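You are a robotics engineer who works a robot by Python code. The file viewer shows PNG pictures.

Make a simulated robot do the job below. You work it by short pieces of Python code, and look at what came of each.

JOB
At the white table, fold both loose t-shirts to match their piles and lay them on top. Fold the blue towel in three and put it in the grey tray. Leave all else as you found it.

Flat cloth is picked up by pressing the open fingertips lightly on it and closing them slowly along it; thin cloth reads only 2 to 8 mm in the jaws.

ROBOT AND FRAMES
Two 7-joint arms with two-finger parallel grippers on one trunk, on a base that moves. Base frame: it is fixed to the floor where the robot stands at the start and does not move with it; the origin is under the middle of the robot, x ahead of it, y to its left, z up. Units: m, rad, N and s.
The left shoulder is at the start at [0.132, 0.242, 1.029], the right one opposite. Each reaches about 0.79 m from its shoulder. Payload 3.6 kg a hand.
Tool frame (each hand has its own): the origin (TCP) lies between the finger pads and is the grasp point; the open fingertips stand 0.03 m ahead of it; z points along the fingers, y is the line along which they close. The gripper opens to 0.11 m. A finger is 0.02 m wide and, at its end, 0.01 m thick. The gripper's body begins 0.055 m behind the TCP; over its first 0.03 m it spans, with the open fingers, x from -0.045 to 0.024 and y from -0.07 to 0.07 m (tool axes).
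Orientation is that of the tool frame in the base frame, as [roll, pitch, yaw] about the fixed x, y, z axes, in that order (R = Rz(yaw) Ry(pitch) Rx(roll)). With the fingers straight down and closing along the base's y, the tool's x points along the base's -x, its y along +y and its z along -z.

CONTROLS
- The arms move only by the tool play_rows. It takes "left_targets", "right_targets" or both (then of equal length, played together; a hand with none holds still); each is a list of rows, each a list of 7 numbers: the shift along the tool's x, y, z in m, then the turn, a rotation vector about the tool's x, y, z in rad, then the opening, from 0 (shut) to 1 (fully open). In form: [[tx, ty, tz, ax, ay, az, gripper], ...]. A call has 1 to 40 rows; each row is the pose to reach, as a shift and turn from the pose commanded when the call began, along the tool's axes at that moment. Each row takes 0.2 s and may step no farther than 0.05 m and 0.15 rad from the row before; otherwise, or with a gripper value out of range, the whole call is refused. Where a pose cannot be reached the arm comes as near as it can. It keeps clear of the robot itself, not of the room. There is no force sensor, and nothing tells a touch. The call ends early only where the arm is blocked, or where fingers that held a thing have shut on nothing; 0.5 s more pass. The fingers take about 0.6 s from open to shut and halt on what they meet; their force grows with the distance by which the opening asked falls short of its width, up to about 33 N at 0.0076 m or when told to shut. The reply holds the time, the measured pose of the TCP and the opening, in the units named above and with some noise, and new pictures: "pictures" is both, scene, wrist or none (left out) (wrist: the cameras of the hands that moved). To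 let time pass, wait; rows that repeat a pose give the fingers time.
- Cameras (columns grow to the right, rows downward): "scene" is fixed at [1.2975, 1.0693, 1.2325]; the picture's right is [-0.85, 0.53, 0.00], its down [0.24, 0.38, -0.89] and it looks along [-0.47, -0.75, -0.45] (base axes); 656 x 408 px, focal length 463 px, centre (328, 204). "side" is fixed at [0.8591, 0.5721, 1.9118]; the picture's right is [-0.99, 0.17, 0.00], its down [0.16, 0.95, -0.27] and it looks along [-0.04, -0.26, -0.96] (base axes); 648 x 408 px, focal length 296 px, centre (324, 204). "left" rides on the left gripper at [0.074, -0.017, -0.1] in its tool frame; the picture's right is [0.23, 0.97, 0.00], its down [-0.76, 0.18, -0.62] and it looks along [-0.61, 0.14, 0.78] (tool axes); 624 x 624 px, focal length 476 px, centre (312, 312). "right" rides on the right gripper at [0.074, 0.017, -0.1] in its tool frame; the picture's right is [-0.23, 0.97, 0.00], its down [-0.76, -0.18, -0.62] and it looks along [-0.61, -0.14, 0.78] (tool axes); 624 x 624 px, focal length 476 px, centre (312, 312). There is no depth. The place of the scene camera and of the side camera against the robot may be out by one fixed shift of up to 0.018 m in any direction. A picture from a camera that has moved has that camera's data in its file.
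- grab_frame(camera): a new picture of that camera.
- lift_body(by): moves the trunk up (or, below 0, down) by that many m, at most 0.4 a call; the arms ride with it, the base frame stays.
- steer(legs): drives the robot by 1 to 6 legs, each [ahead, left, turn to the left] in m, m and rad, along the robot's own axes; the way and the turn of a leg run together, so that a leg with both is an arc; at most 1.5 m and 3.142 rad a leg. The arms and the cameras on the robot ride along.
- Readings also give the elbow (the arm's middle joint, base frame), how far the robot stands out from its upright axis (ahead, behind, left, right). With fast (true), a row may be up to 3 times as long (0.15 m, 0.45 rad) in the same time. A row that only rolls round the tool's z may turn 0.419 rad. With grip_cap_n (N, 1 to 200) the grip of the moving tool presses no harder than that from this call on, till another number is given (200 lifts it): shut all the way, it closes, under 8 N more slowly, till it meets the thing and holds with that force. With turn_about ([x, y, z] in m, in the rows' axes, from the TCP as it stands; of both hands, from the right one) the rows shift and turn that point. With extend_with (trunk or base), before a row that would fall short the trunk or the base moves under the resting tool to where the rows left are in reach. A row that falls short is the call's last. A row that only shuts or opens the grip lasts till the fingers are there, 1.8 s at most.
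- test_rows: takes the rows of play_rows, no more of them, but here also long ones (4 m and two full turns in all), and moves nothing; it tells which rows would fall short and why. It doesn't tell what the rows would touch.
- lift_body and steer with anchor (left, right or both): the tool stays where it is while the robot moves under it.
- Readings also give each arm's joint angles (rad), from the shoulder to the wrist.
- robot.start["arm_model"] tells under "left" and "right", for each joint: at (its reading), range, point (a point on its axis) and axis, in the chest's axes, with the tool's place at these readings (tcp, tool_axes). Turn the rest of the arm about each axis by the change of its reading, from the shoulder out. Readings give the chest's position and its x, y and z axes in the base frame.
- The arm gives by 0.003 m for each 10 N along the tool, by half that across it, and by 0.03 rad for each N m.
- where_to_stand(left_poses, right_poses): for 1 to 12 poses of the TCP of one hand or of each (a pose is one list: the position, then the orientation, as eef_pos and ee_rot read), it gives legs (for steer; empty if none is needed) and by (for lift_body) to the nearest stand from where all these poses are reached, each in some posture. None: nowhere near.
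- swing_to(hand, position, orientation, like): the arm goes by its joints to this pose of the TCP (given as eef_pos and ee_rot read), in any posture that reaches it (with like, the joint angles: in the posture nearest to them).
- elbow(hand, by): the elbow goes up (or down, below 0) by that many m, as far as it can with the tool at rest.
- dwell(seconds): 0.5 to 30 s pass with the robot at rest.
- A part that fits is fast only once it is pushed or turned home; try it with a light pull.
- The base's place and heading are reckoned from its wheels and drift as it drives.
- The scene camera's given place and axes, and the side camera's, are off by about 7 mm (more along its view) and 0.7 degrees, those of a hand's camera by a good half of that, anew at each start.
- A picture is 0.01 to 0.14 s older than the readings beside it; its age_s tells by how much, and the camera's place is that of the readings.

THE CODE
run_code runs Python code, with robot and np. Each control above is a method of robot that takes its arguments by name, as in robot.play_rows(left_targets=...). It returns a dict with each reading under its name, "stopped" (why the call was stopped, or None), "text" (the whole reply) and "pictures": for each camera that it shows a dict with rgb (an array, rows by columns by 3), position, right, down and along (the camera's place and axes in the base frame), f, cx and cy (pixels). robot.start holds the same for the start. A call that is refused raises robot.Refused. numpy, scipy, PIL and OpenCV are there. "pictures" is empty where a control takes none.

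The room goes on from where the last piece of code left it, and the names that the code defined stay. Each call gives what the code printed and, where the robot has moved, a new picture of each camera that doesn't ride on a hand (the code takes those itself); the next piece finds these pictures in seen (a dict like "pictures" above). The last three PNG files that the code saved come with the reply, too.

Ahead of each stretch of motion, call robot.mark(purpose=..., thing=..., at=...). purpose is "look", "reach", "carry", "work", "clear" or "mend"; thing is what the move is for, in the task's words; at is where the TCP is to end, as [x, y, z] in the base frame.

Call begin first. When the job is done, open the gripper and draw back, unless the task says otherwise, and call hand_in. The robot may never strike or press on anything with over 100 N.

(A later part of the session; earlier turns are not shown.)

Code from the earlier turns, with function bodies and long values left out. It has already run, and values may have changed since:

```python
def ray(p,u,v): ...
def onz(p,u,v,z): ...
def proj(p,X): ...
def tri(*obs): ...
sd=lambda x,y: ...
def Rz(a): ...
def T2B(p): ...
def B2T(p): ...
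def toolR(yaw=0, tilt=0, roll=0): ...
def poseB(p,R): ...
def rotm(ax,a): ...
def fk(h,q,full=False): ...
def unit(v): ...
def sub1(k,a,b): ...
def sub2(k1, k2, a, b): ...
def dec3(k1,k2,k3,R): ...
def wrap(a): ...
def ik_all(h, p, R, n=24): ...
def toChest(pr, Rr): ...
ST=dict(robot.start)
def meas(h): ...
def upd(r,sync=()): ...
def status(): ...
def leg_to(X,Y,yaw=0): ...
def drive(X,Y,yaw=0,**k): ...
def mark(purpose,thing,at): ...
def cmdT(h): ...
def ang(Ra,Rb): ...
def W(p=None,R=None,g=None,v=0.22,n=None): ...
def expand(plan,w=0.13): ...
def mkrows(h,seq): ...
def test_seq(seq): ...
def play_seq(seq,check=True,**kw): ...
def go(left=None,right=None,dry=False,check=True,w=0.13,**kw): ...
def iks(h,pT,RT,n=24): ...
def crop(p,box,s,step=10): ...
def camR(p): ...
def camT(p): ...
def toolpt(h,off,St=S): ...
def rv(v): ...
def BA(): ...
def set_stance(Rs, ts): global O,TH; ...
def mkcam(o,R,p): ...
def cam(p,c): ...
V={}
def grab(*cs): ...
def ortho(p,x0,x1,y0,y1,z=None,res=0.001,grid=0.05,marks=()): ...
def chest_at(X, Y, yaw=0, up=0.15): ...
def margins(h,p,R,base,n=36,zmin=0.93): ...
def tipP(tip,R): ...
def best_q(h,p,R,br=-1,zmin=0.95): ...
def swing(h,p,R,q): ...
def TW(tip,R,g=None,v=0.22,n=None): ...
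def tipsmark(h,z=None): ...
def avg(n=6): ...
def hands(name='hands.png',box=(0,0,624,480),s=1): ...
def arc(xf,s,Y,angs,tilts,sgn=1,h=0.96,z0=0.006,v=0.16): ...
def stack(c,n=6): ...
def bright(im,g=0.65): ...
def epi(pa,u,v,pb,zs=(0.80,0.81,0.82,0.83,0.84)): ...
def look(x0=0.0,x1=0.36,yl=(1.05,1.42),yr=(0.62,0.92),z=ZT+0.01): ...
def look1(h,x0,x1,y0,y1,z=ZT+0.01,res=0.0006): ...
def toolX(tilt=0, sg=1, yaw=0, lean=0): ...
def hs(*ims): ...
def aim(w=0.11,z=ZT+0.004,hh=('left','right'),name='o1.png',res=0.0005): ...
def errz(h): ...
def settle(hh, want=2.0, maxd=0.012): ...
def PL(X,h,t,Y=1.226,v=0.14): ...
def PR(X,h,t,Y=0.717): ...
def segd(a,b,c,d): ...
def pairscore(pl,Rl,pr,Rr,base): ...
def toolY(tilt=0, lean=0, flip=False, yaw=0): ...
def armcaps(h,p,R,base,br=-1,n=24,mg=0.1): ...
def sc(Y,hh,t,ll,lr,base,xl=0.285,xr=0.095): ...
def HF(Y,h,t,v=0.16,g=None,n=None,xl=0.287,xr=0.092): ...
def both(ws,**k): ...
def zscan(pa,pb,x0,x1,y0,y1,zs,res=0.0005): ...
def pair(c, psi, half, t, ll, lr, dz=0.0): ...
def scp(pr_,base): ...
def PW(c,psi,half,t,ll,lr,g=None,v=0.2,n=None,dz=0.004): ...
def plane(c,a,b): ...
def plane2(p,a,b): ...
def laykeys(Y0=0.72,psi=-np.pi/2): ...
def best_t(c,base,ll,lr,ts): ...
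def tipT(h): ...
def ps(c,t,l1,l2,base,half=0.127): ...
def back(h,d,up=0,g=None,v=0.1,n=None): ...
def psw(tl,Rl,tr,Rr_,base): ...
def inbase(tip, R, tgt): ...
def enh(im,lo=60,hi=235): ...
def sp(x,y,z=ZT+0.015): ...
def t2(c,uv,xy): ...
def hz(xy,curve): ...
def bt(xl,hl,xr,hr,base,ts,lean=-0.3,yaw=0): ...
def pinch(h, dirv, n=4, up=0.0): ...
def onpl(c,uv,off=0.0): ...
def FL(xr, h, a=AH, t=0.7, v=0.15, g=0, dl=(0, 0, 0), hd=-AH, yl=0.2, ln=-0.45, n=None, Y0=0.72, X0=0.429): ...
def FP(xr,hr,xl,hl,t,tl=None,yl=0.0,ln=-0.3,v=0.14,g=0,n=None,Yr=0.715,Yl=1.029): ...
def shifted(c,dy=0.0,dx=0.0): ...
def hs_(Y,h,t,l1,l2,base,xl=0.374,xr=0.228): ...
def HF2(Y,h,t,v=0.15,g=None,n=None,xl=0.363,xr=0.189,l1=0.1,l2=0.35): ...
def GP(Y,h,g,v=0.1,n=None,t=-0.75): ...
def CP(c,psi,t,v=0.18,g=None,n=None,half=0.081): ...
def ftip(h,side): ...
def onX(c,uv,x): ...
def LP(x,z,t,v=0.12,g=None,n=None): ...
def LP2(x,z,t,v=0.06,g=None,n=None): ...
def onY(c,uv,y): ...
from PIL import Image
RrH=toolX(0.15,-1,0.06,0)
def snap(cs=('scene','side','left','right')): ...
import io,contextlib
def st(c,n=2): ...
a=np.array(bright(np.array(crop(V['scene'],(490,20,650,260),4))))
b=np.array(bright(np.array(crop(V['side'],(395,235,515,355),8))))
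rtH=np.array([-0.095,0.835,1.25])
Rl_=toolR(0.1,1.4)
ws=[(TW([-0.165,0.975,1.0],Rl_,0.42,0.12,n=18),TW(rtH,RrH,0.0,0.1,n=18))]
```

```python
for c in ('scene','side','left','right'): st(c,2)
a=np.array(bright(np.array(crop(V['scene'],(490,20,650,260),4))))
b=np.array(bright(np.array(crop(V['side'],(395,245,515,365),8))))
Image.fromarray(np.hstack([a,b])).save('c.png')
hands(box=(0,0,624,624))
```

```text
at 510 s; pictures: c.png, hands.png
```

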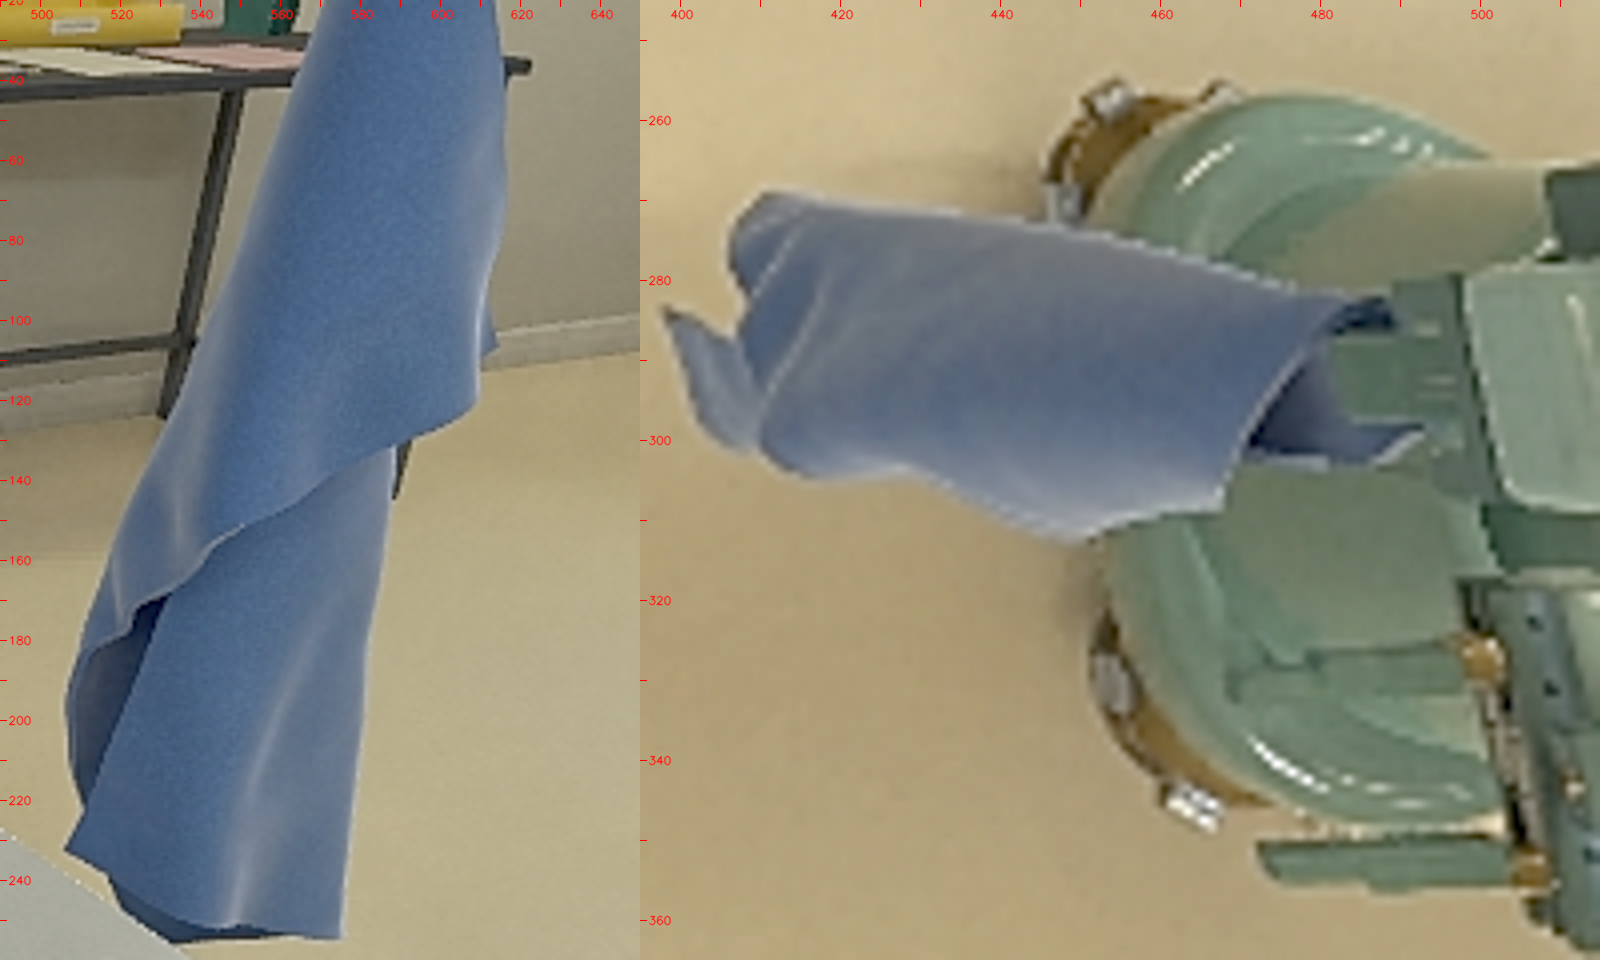

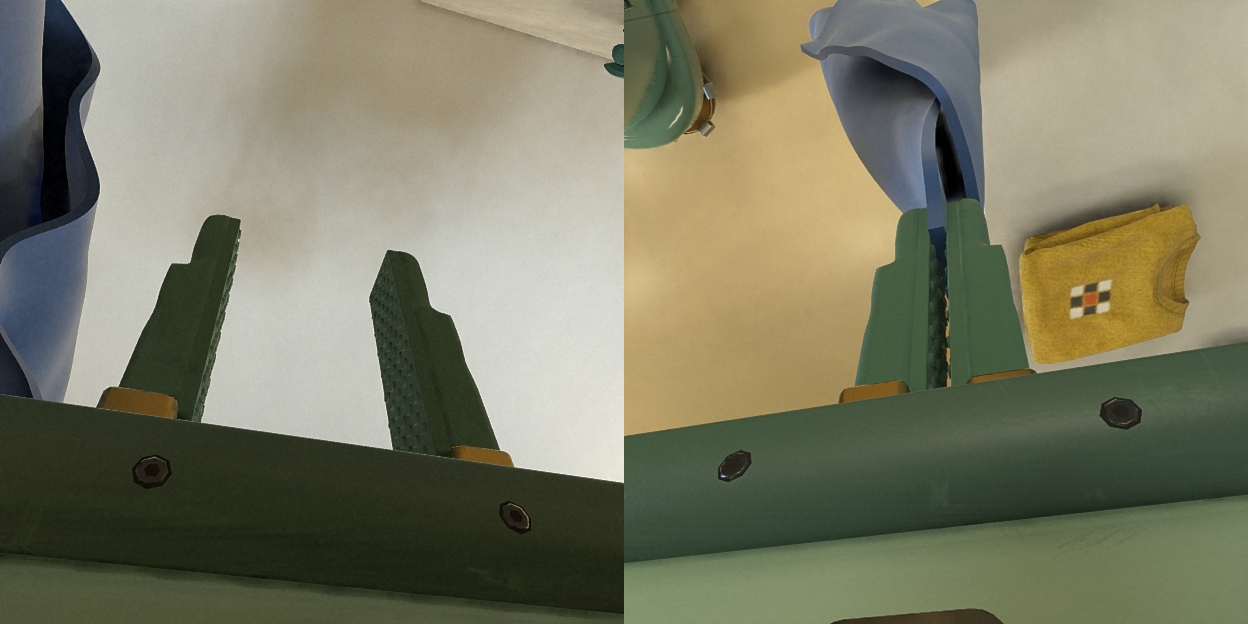

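```python
H1=dict(V)
Image.fromarray(np.array(bright(np.array(crop(V['right'],(160,0,380,130),6,10))))).save('r.png')
c2,res=tri((V['scene'],614,107),(V['right'],179,49)); print(c2,res, np.linalg.norm(c2-tipT('right')), proj(V['side'],c2), proj(V['left'],c2))
print(tri((V['scene'],614,107),(V['side'],493,299.5)))
print(tri((V['scene'],609,121),(V['right'],190,12)))
print(tri((V['scene'],617,70),(V['right'],210,50)))
print(tri((V['scene'],617,70),(V['side'],468,308)))
```

```text
[-0.1482  0.8693  1.0261] [0.0041, 0.0041] 0.23268705215892901 [463.87   302.6334] [-31.9934 261.1641]
(array([-0.2185,  0.8462,  1.018 ]), [0.0195, 0.0195])
(array([-0.1342,  0.8827,  1.0065]), [0.0002, 0.0002])
(array([-0.1254,  0.8733,  1.0884]), [0.0043, 0.0043])
(array([-0.1284,  0.8781,  1.0886]), [0.0015, 0.0015])
at 510 s; pictures: r.png
```

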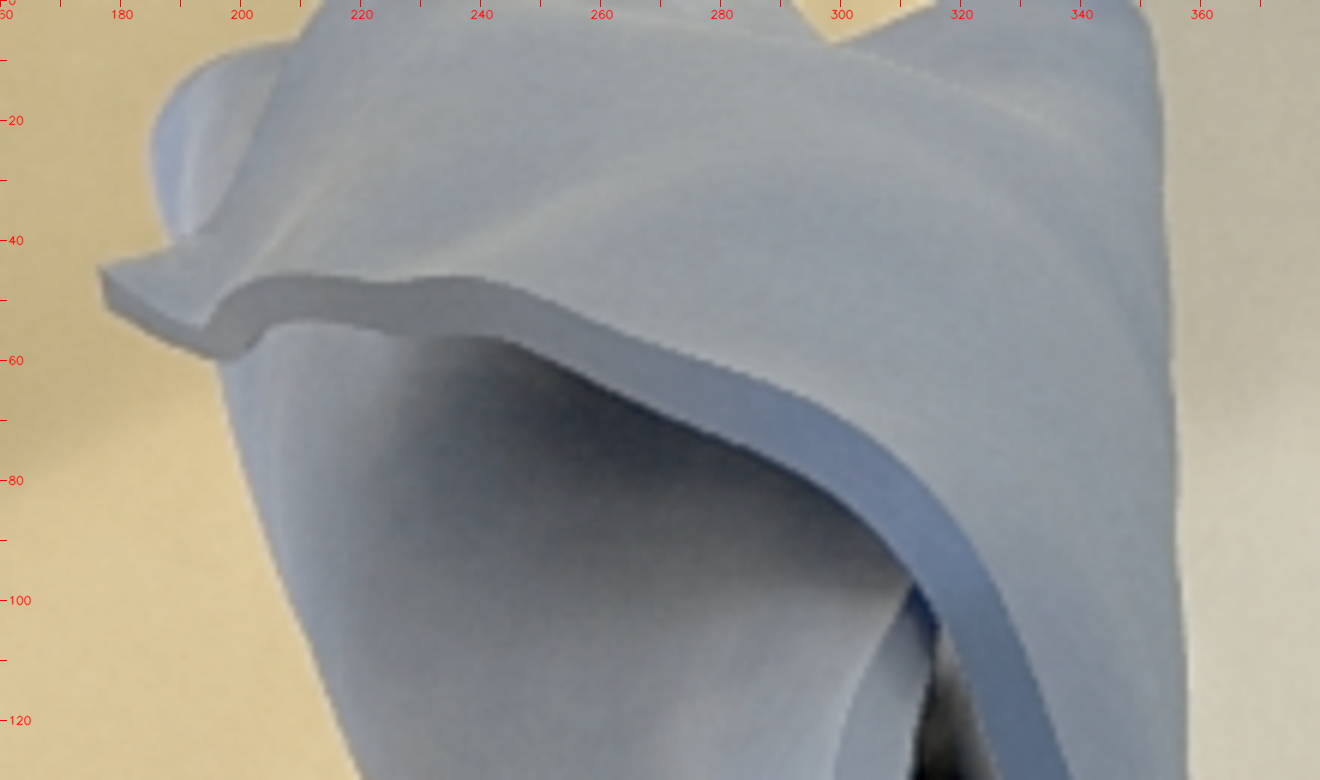

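```python
c2=np.array([-0.149,0.867,1.026])
for a,t in ((0.35,1.15),(0.2,1.15)):
    Rl_=toolR(a,t)
    go(left=[TW(c2-0.035*Rl_[:,2]+[0,0.05,0],toolR(0.2,1.25),0.36,0.12),TW(c2-0.035*Rl_[:,2],Rl_,0.36,0.08)],dry=True)
```

```text
8 rows; every row is in reach
8 rows; every row is in reach
at 510 s; pictures: scene, side
```

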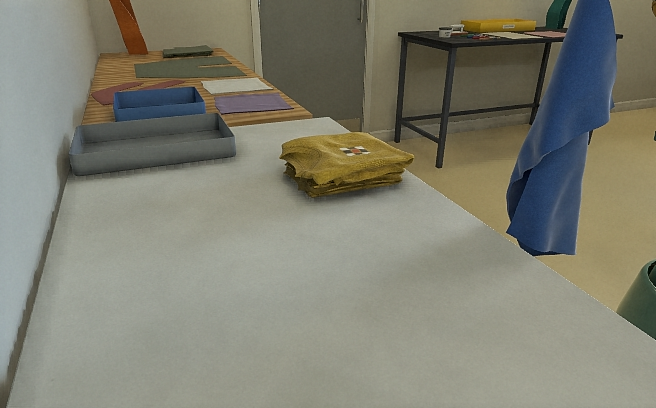

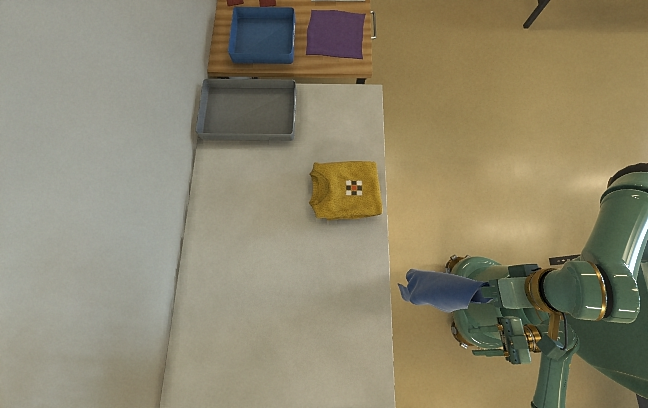

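```python
Rl_=toolR(0.35,1.15)
go(left=[TW(c2-0.035*Rl_[:,2]+[0,0.05,0.005],toolR(0.2,1.25),0.36,0.12),TW(c2-0.035*Rl_[:,2]+[0,0.003,0.008],Rl_,0.36,0.08)])
status()
for c in ('scene','side','left','right'): st(c,2)
H2=dict(V)
hands(box=(0,0,624,624))
```

```text
left T [-0.2051  0.8491  1.0613] err [-0.4 -0.4  0.7] z [ 0.86  0.31 -0.41] y [-0.34  0.94  0.01] gap 0.0385 q [ 0.81 -0.33 -1.1   1.8   0.45 -2.83  2.2 ]
right T [-0.0986  0.8348  1.2785] err [ 0.9 -0.1 -1.2] z [ 0.15  0.01 -0.99] y [0.99 0.06 0.15] gap 0.0029 q [ 2.42  0.11 -1.89  0.91  2.88 -2.11  3.  ]
base T [-0.6563  0.9   ] 0.002 chest [-0.6045  0.9018  1.1851] pitch 0.15 t 512.6
at 513 s; pictures: scene, side, hands.png
```

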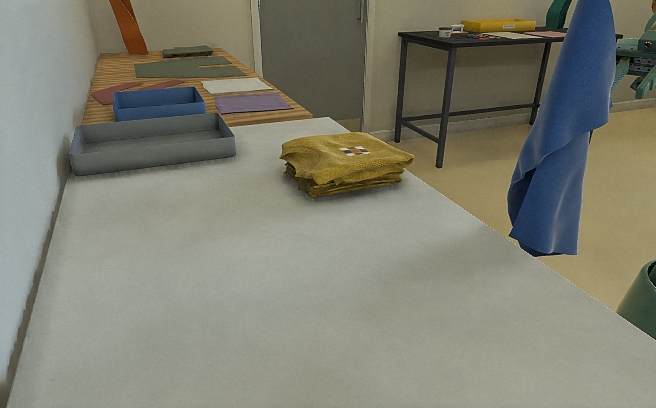

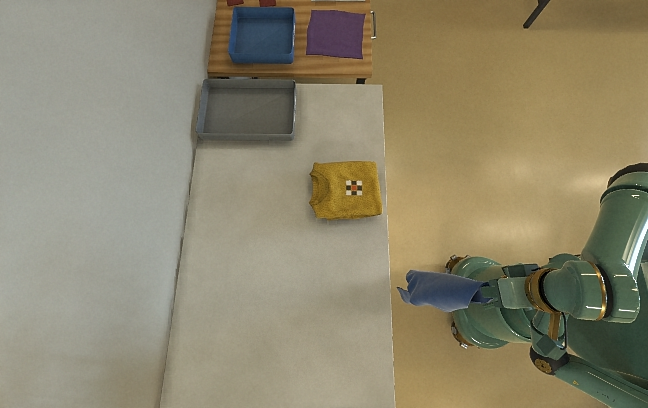

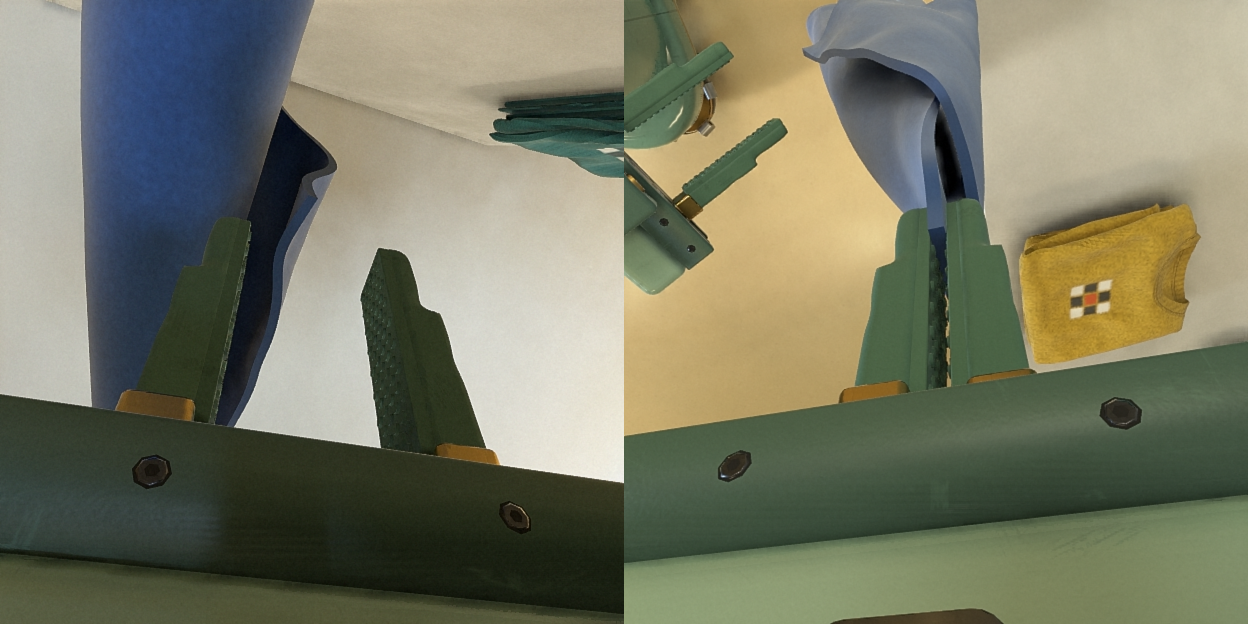

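```python
for c in ('left','right'): st(c,1)
H2=dict(V)
a=np.array(bright(np.array(crop(V['left'],(230,90,390,330),4,20))))
b=np.array(bright(np.array(crop(V['right'],(150,0,310,160),6,10))))
Image.fromarray(np.hstack([a,b])).save('c.png')
for z in (1.0,1.01,1.02,1.03,1.04): 
    p=onz(V['right'],181,50,z); print(z,np.round(p,4),np.round(proj(V['left'],p)))
```

```text
Traceback (most recent call last):
  File "code213", line 1, in <module>
    for c in ('left','right'): st(c,1)
                               ~~^^^^^
  File "code207", line 5, in st
    with contextlib.redirect_stdout(io.StringIO()): stack(c,n)
                                                    ~~~~~^^^^^
  File "code29", line 5, in stack
    P[c]=p;V[c]=cam(p,c);print('noise',np.std(a[0]['rgb'].astype(float)-a[1]['rgb']).round(2));return V[c]
                                                                        ~^^^
IndexError: list index out of range
at 513 s; pictures: none, as the robot has not moved
```

```python
for c in ('left','right'): st(c,2)
H2=dict(V)
a=np.array(bright(np.array(crop(V['left'],(230,90,390,330),4,20))))
b=np.array(bright(np.array(crop(V['right'],(150,0,310,160),6,10))))
Image.fromarray(np.hstack([a,b])).save('c.png')
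for z in (1.0,1.01,1.02,1.03,1.04): 
    p=onz(V['right'],181,50,z); print(z,np.round(p,4),np.round(proj(V['left'],p)))
```

```text
1.0 [-0.1477  0.8621  1.    ] [310. 107.]
1.01 [-0.1466  0.8633  1.01  ] [306. 137.]
1.02 [-0.1454  0.8645  1.02  ] [302. 166.]
1.03 [-0.1443  0.8656  1.03  ] [298. 194.]
1.04 [-0.1432  0.8668  1.04  ] [295. 220.]
at 513 s; pictures: c.png
```

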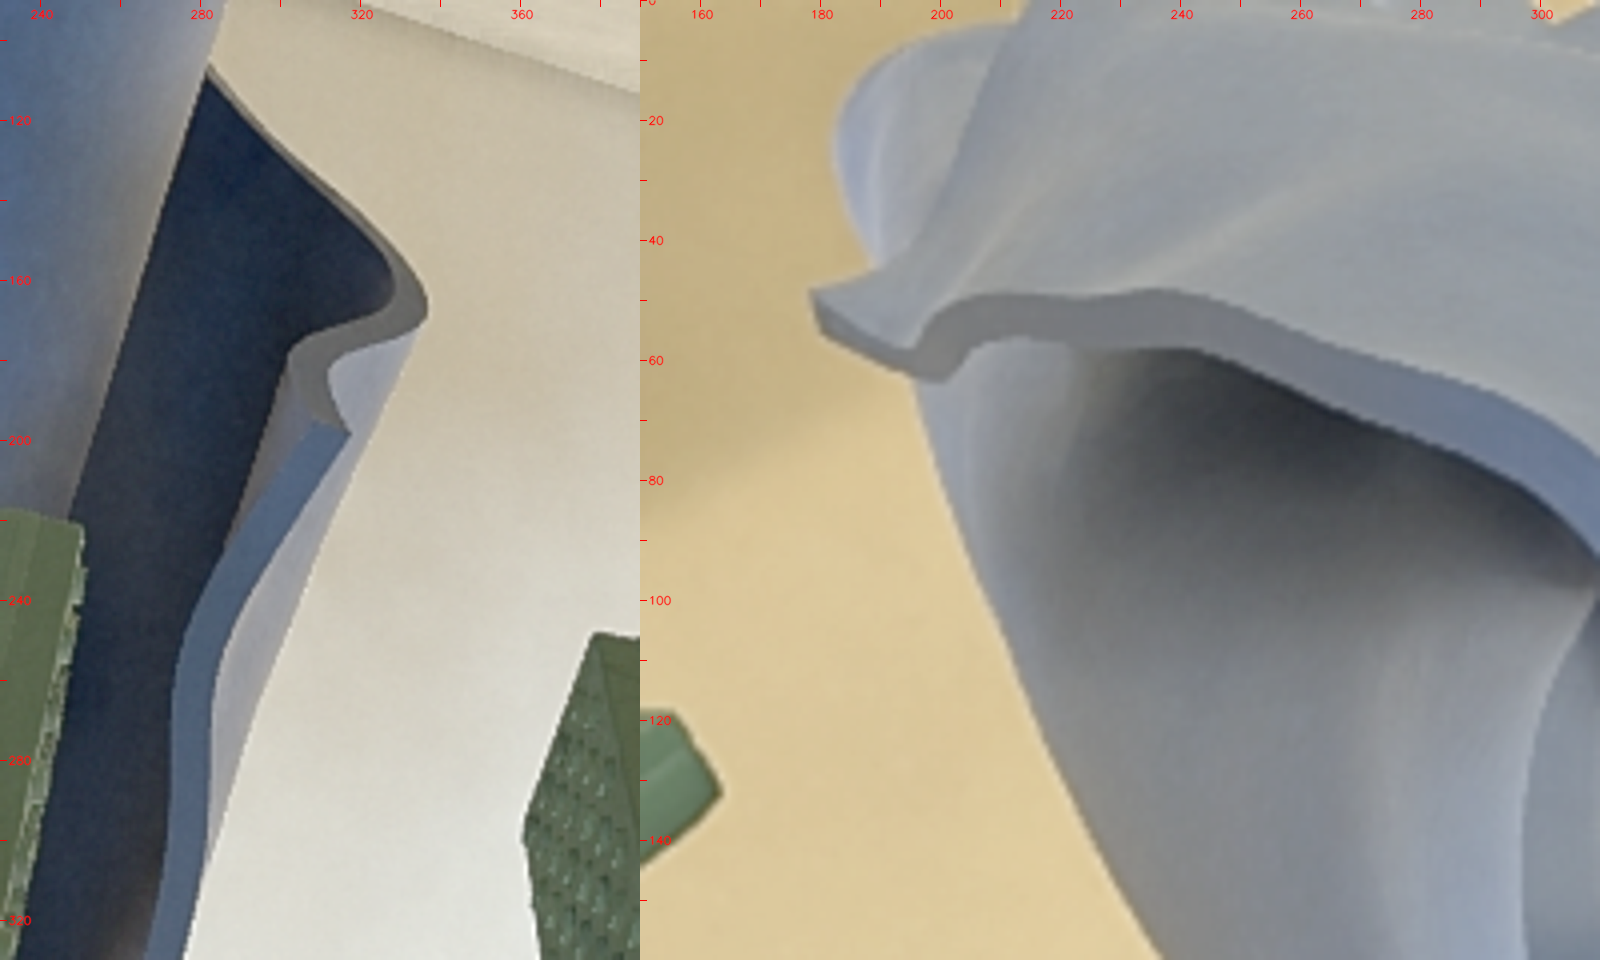

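```python
tp=np.array([-0.123,0.879,1.033])
ws=[TW(tp-0.035*Rl_[:,2],Rl_,0.25,0.08),TW(tp,Rl_,0.25,0.05)]
go(left=ws)
status()
for c in ('left','right'): st(c,2)
H3=dict(V)
a=np.array(bright(np.array(crop(V['left'],(160,100,460,420),3,20))))
b=np.array(bright(np.array(crop(V['right'],(120,0,330,192),5,10))))
Image.fromarray(np.hstack([a,b])).save('c.png')
```

```text
left T [-0.1483  0.8689  1.0464] err [ 0.3 -0.8  1.1] z [ 0.86  0.31 -0.41] y [-0.34  0.94 -0.  ] gap 0.0275 q [ 0.91 -0.22 -1.05  1.72  0.42 -2.57  2.09]
right T [-0.0986  0.8347  1.2785] err [ 0.9 -0.2 -1.2] z [ 0.15  0.01 -0.99] y [0.99 0.06 0.15] gap 0.0029 q [ 2.42  0.11 -1.89  0.91  2.88 -2.11  3.  ]
base T [-0.6563  0.9   ] 0.002 chest [-0.6045  0.9017  1.185 ] pitch 0.15 t 515.1
at 517 s; pictures: scene, side, c.png
```

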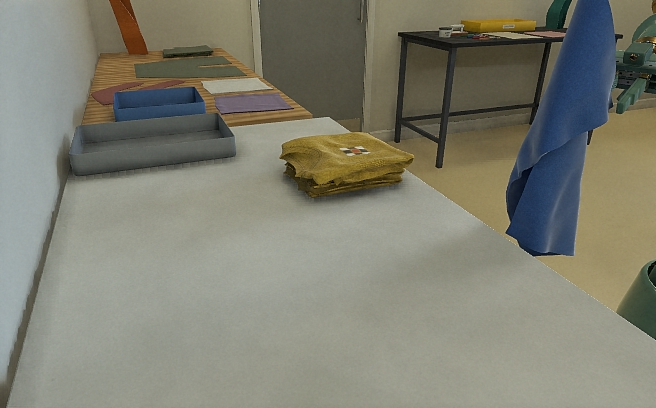

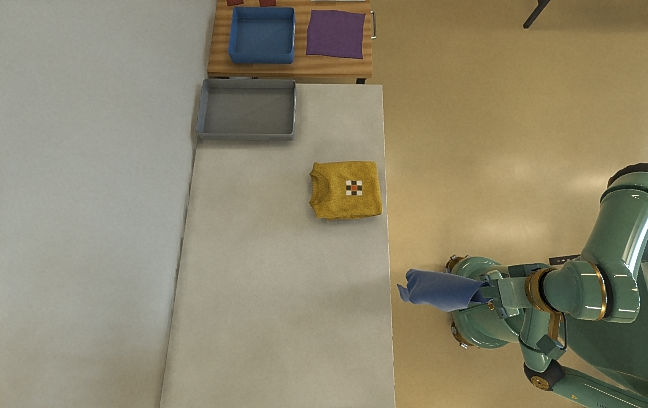

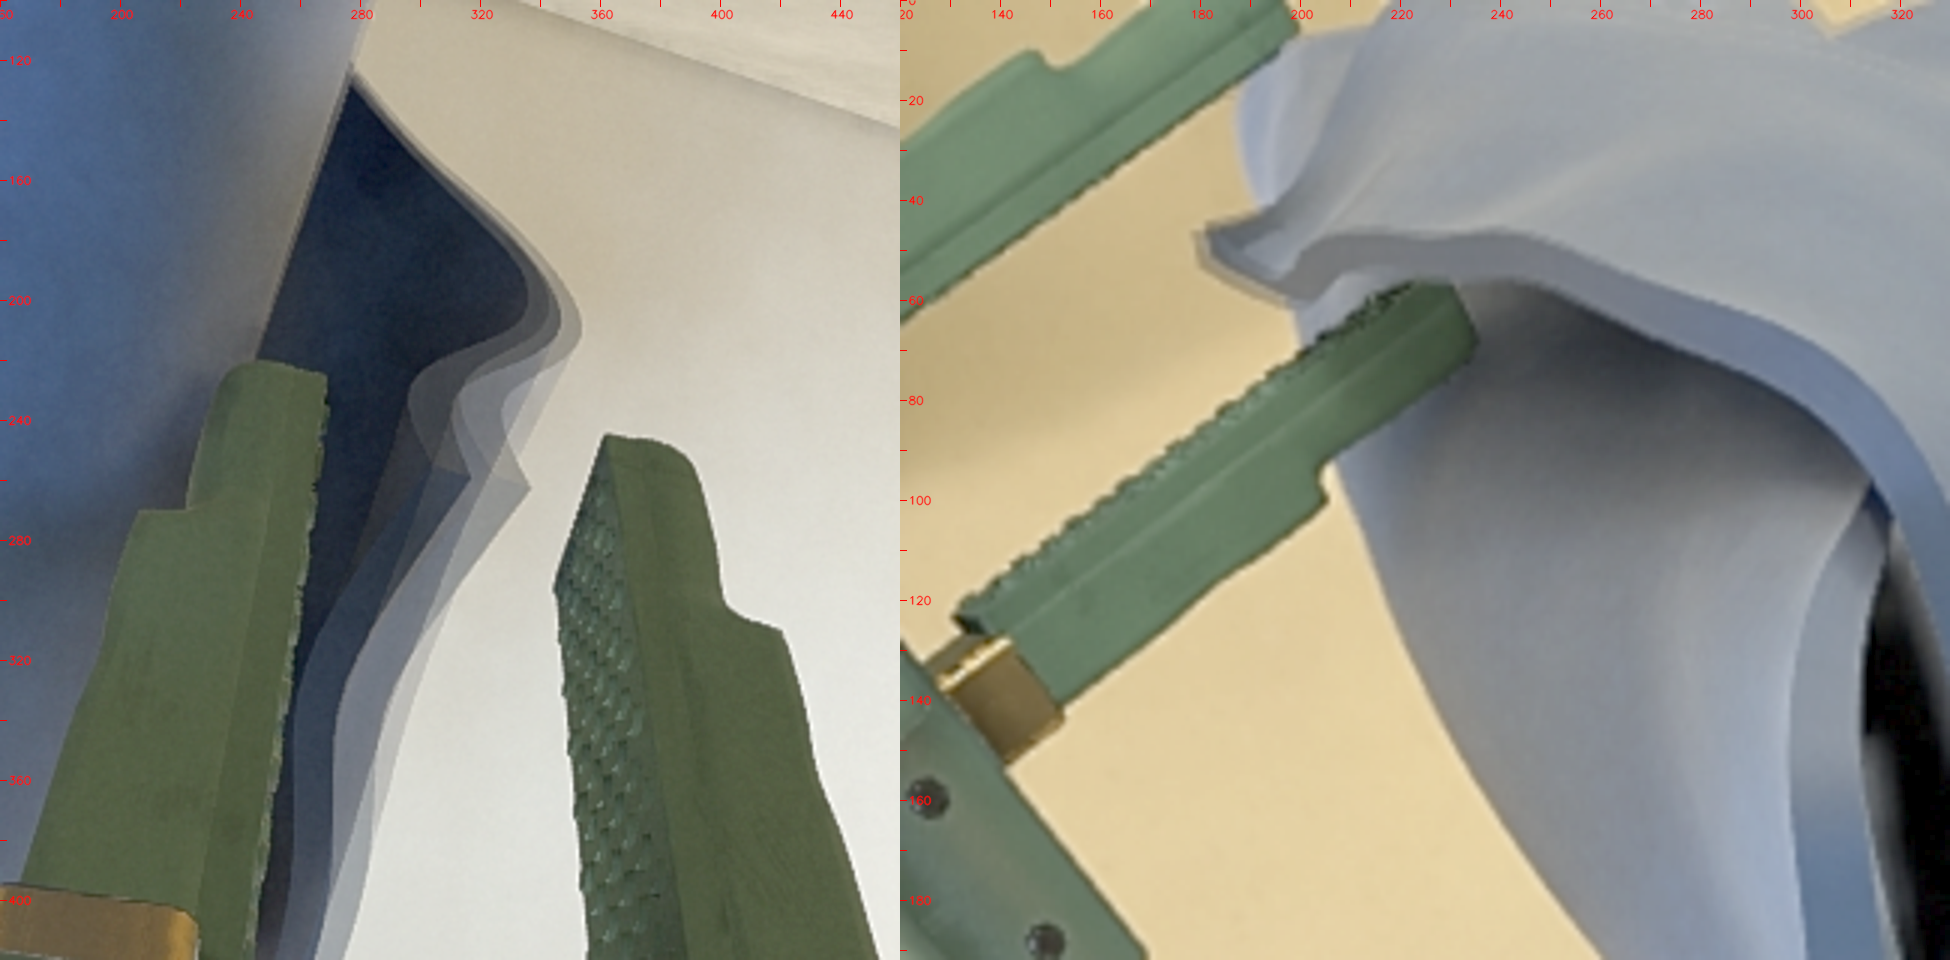

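```python
p,res=tri((H2['left'],313,197),(H3['left'],320,260)); print(p,res,np.round(Rl_.T@(p-(tipT('left')-0.03*Rl_[:,2])),4))
p,res=tri((H3['right'],181,49),(H3['left'],320,260)); print(p,res,np.round(Rl_.T@(p-(tipT('left')-0.03*Rl_[:,2])),4))
```

```text
[-0.14    0.8736  1.0302] [0.0003, 0.0003] [0.0098 0.0007 0.0149]
[-0.1452  0.868   1.0295] [0.0022, 0.0022] [ 0.0132 -0.0027  0.009 ]
at 517 s; pictures: none, as the robot has not moved
```

```python
go(left=[TW(tp+0.004*Rl_[:,2],Rl_,0.2,n=1),W(g=0.0,n=3)])
print('gap',ST['left_finger_gap'])
ws=[(TW([-0.125,0.925,1.07],toolR(-0.1,1.15),0.0,0.1),TW([-0.10,0.815,1.245],toolR(-0.55,0.3),0.0,0.1)),
    (TW([-0.115,0.975,1.13],toolR(-0.75,0.85),0.0,0.1),TW([-0.10,0.79,1.225],toolR(0.45,0.5),0.0,0.1)),
    (TW([-0.10,1.005,1.21],toolX(0.5,-1,0,0.1),0.0,0.1),TW([-0.10,0.78,1.21],toolX(0.5,1,0,0.1),0.0,0.1))]
both(ws,dry=True)
```

```text
gap 0.0028
26 rows; every row is in reach
at 519 s; pictures: scene, side
```

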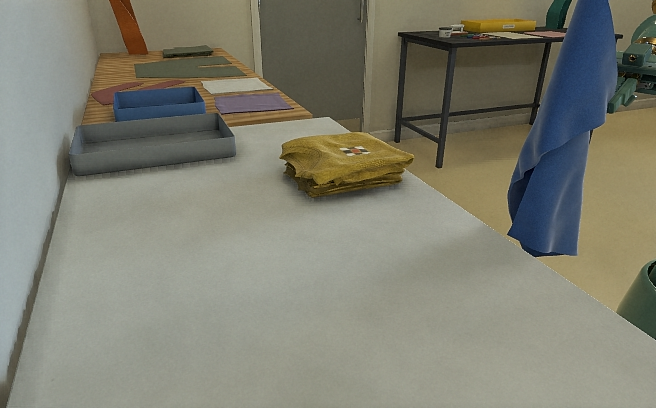

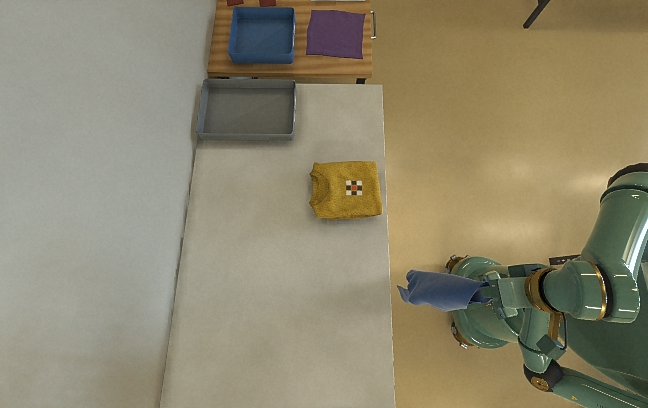

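```python
mark('work','blue towel',[-0.11,1.005,1.236])
both(ws)
status()
for c in ('scene','side','left','right'): st(c,2)
a=np.array(bright(np.array(crop(V['scene'],(490,0,656,300),3))))
b=np.array(bright(np.array(crop(V['side'],(385,245,535,395),6))))
Image.fromarray(np.hstack([a,b])).save('c.png')
hands(box=(0,0,624,624))
```

```text
left T [-0.1141  1.008   1.2371] err [ 0.2 -0.1  0.9] z [ 0.48 -0.09 -0.87] y [0.88 0.   0.48] gap 0.0028 q [ 1.82  0.39 -0.97  1.63  2.21 -2.47  0.45]
right T [-0.1143  0.7779  1.2363] err [0.1 0.9 0.1] z [ 0.48  0.1  -0.87] y [-0.88  0.   -0.48] gap 0.0029 q [ 1.82  0.46 -0.97  1.66  2.22 -2.45  0.42]
base T [-0.6563  0.9   ] 0.002 chest [-0.6047  0.9019  1.1868] pitch 0.149 t 525.3
at 530 s; pictures: scene, side, c.png, hands.png
```

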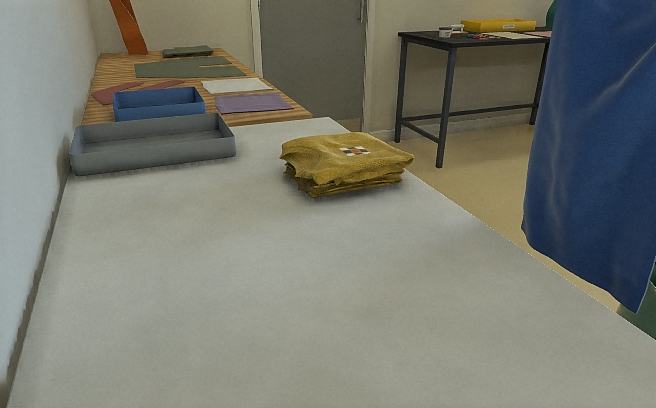

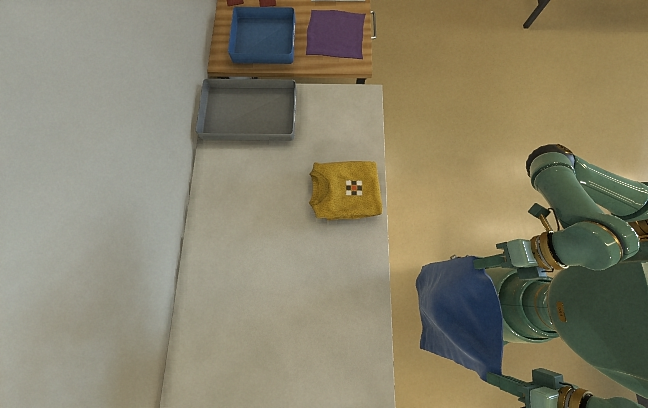

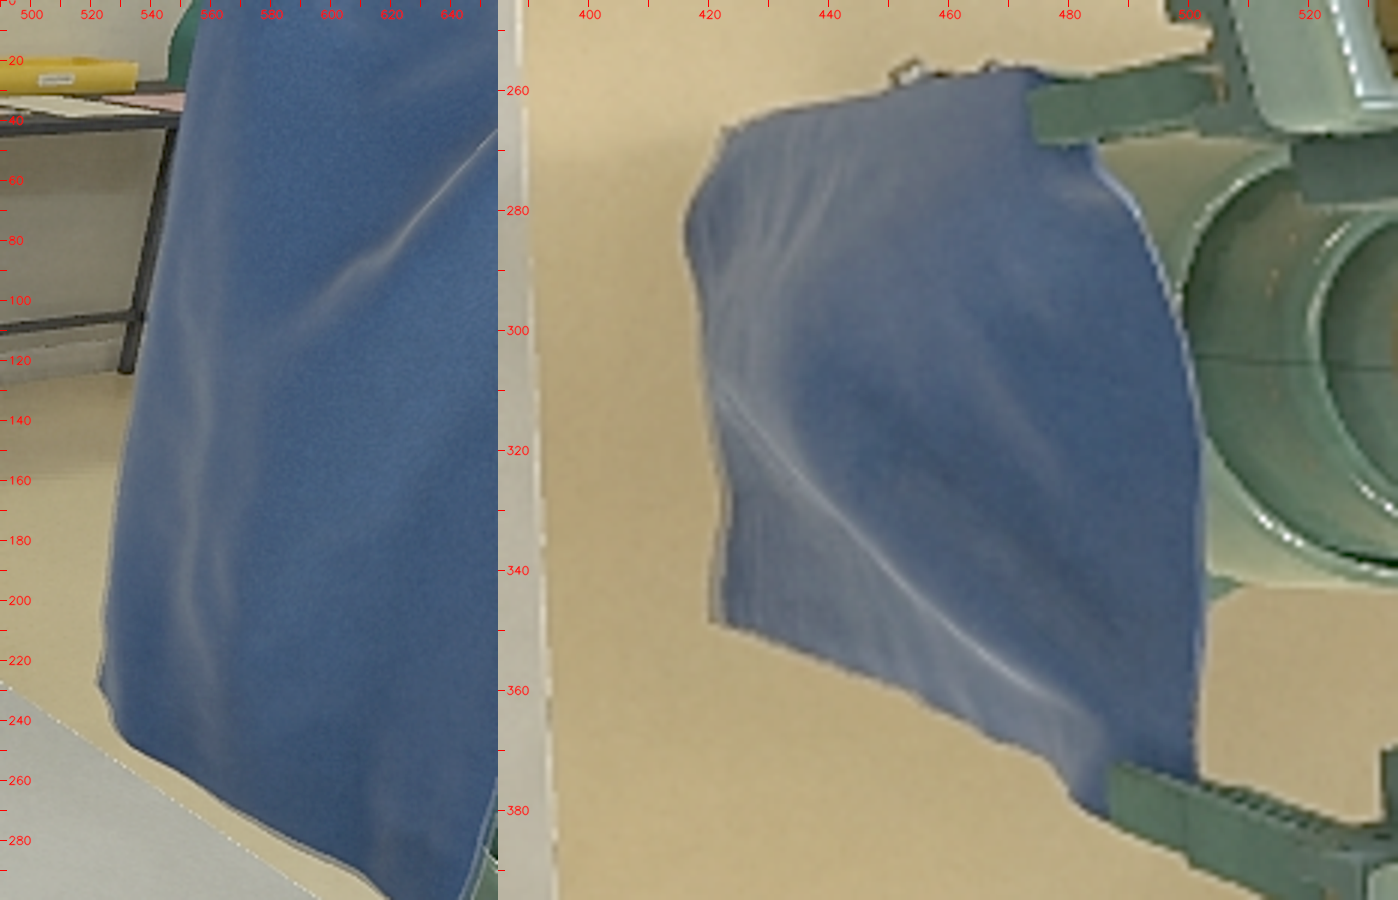

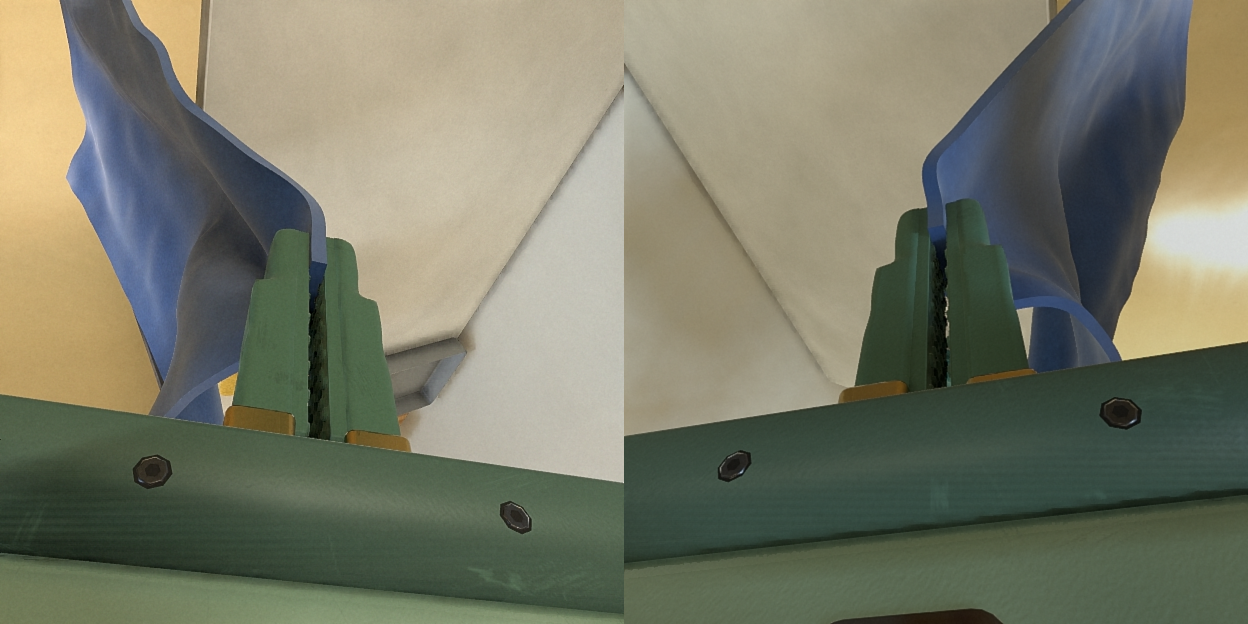

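```python
Image.fromarray(np.array(bright(np.array(crop(V['scene'],(500,190,656,330),6))))).save('c.png')
c3,r3=tri((V['scene'],523,229),(V['side'],422.5,266)); print(c3,r3)
print(tri((V['left'],67,178),(V['scene'],523,229)))
c4,r4=tri((V['scene'],636,313),(V['side'],421.5,349)); print(c4,r4, np.linalg.norm(c3-c4))
pts=[(483,264),(484,272),(491,280),(497,295),(501,310),(502.5,325),(502.5,345),(501.5,365),(501.5,378)]
Pz=np.array([onz(V['side'],u,v,1.222) for u,v in pts]); print(np.round(Pz,3)); print(np.linalg.norm(np.diff(Pz,axis=0),axis=1).sum())
print(proj(V['side'],tipT('left')),proj(V['side'],tipT('right')))
```

```text
[-0.136   0.7536  0.7348] [0.002, 0.002]
(array([-0.1327,  0.7569,  0.7389]), [0.0021, 0.0021])
[-0.1071  1.0406  0.7355] [0.0024, 0.0024] 0.28843469520412346
[[-0.113  0.778  1.222]
 [-0.113  0.795  1.222]
 [-0.126  0.812  1.222]
 [-0.134  0.843  1.222]
 [-0.138  0.874  1.222]
 [-0.137  0.903  1.222]
 [-0.132  0.942  1.222]
 [-0.124  0.979  1.222]
 [-0.121  1.003  1.222]]
0.2325900947569003
[488.1249 377.0926] [474.7354 265.2722]
at 530 s; pictures: c.png
```

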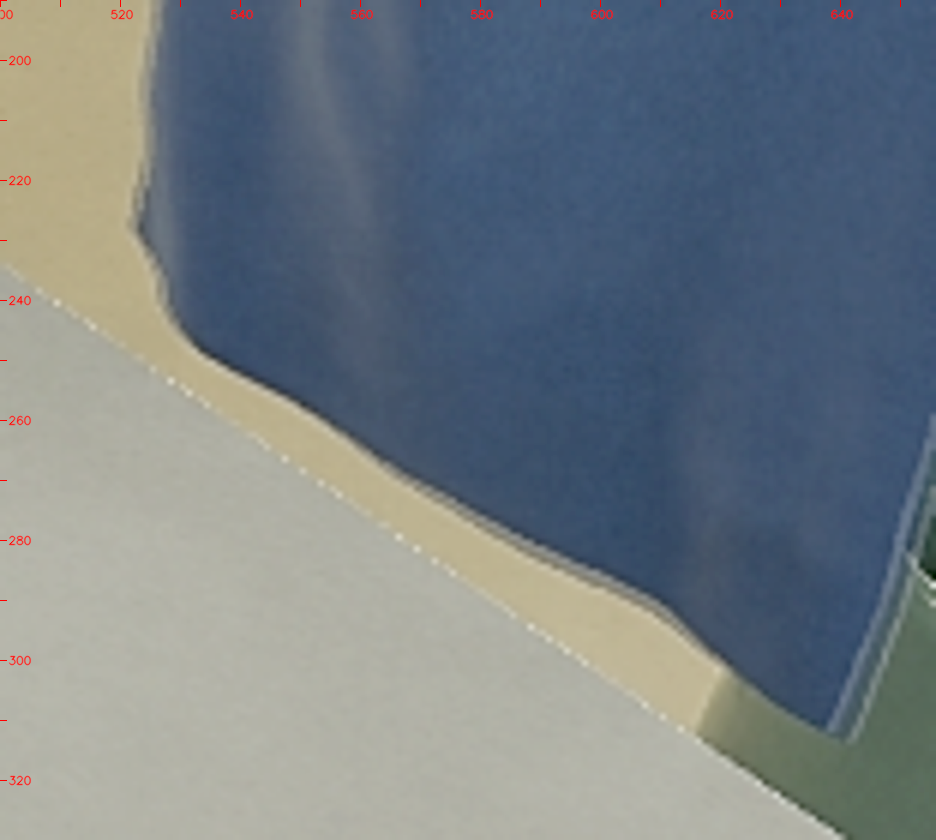

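```python
YC=0.8925
def HW(x,z,half,t,lean=0.05,g=0.0,v=0.12,n=None,dzr=0.0):
    return (TW([x,YC+half,z],toolX(t,-1,0,lean),g,v,n),TW([x,YC-half,z+dzr],toolX(t,1,0,lean),g,v,n))
mark('work','blue towel',[-0.11,1.022,1.13])
both([HW(-0.10,1.10,0.129,0.35,0.03,v=0.1)])
status()
for c in ('scene','side','left','right'): st(c,2)
a=np.array(bright(np.array(crop(V['scene'],(490,0,656,300),3))))
b=np.array(bright(np.array(crop(V['side'],(385,235,535,385),6))))
Image.fromarray(np.hstack([a,b])).save('c.png')
hands(box=(0,0,624,624))
```

```text
left T [-0.1104  1.0224  1.1289] err [-0.1  0.   0.7] z [ 0.34 -0.03 -0.94] y [ 0.94 -0.    0.34] gap 0.0028 q [ 1.65  0.44 -1.05  1.68  2.14 -2.42  0.42]
right T [-0.1102  0.7633  1.1282] err [0.2 0.7 0. ] z [ 0.34  0.03 -0.94] y [-0.94  0.   -0.34] gap 0.0029 q [ 1.63  0.5  -1.03  1.71  2.15 -2.43  0.41]
base T [-0.6563  0.9   ] 0.002 chest [-0.6043  0.9017  1.1839] pitch 0.151 t 531.2
at 532 s; pictures: scene, side, c.png, hands.png
```

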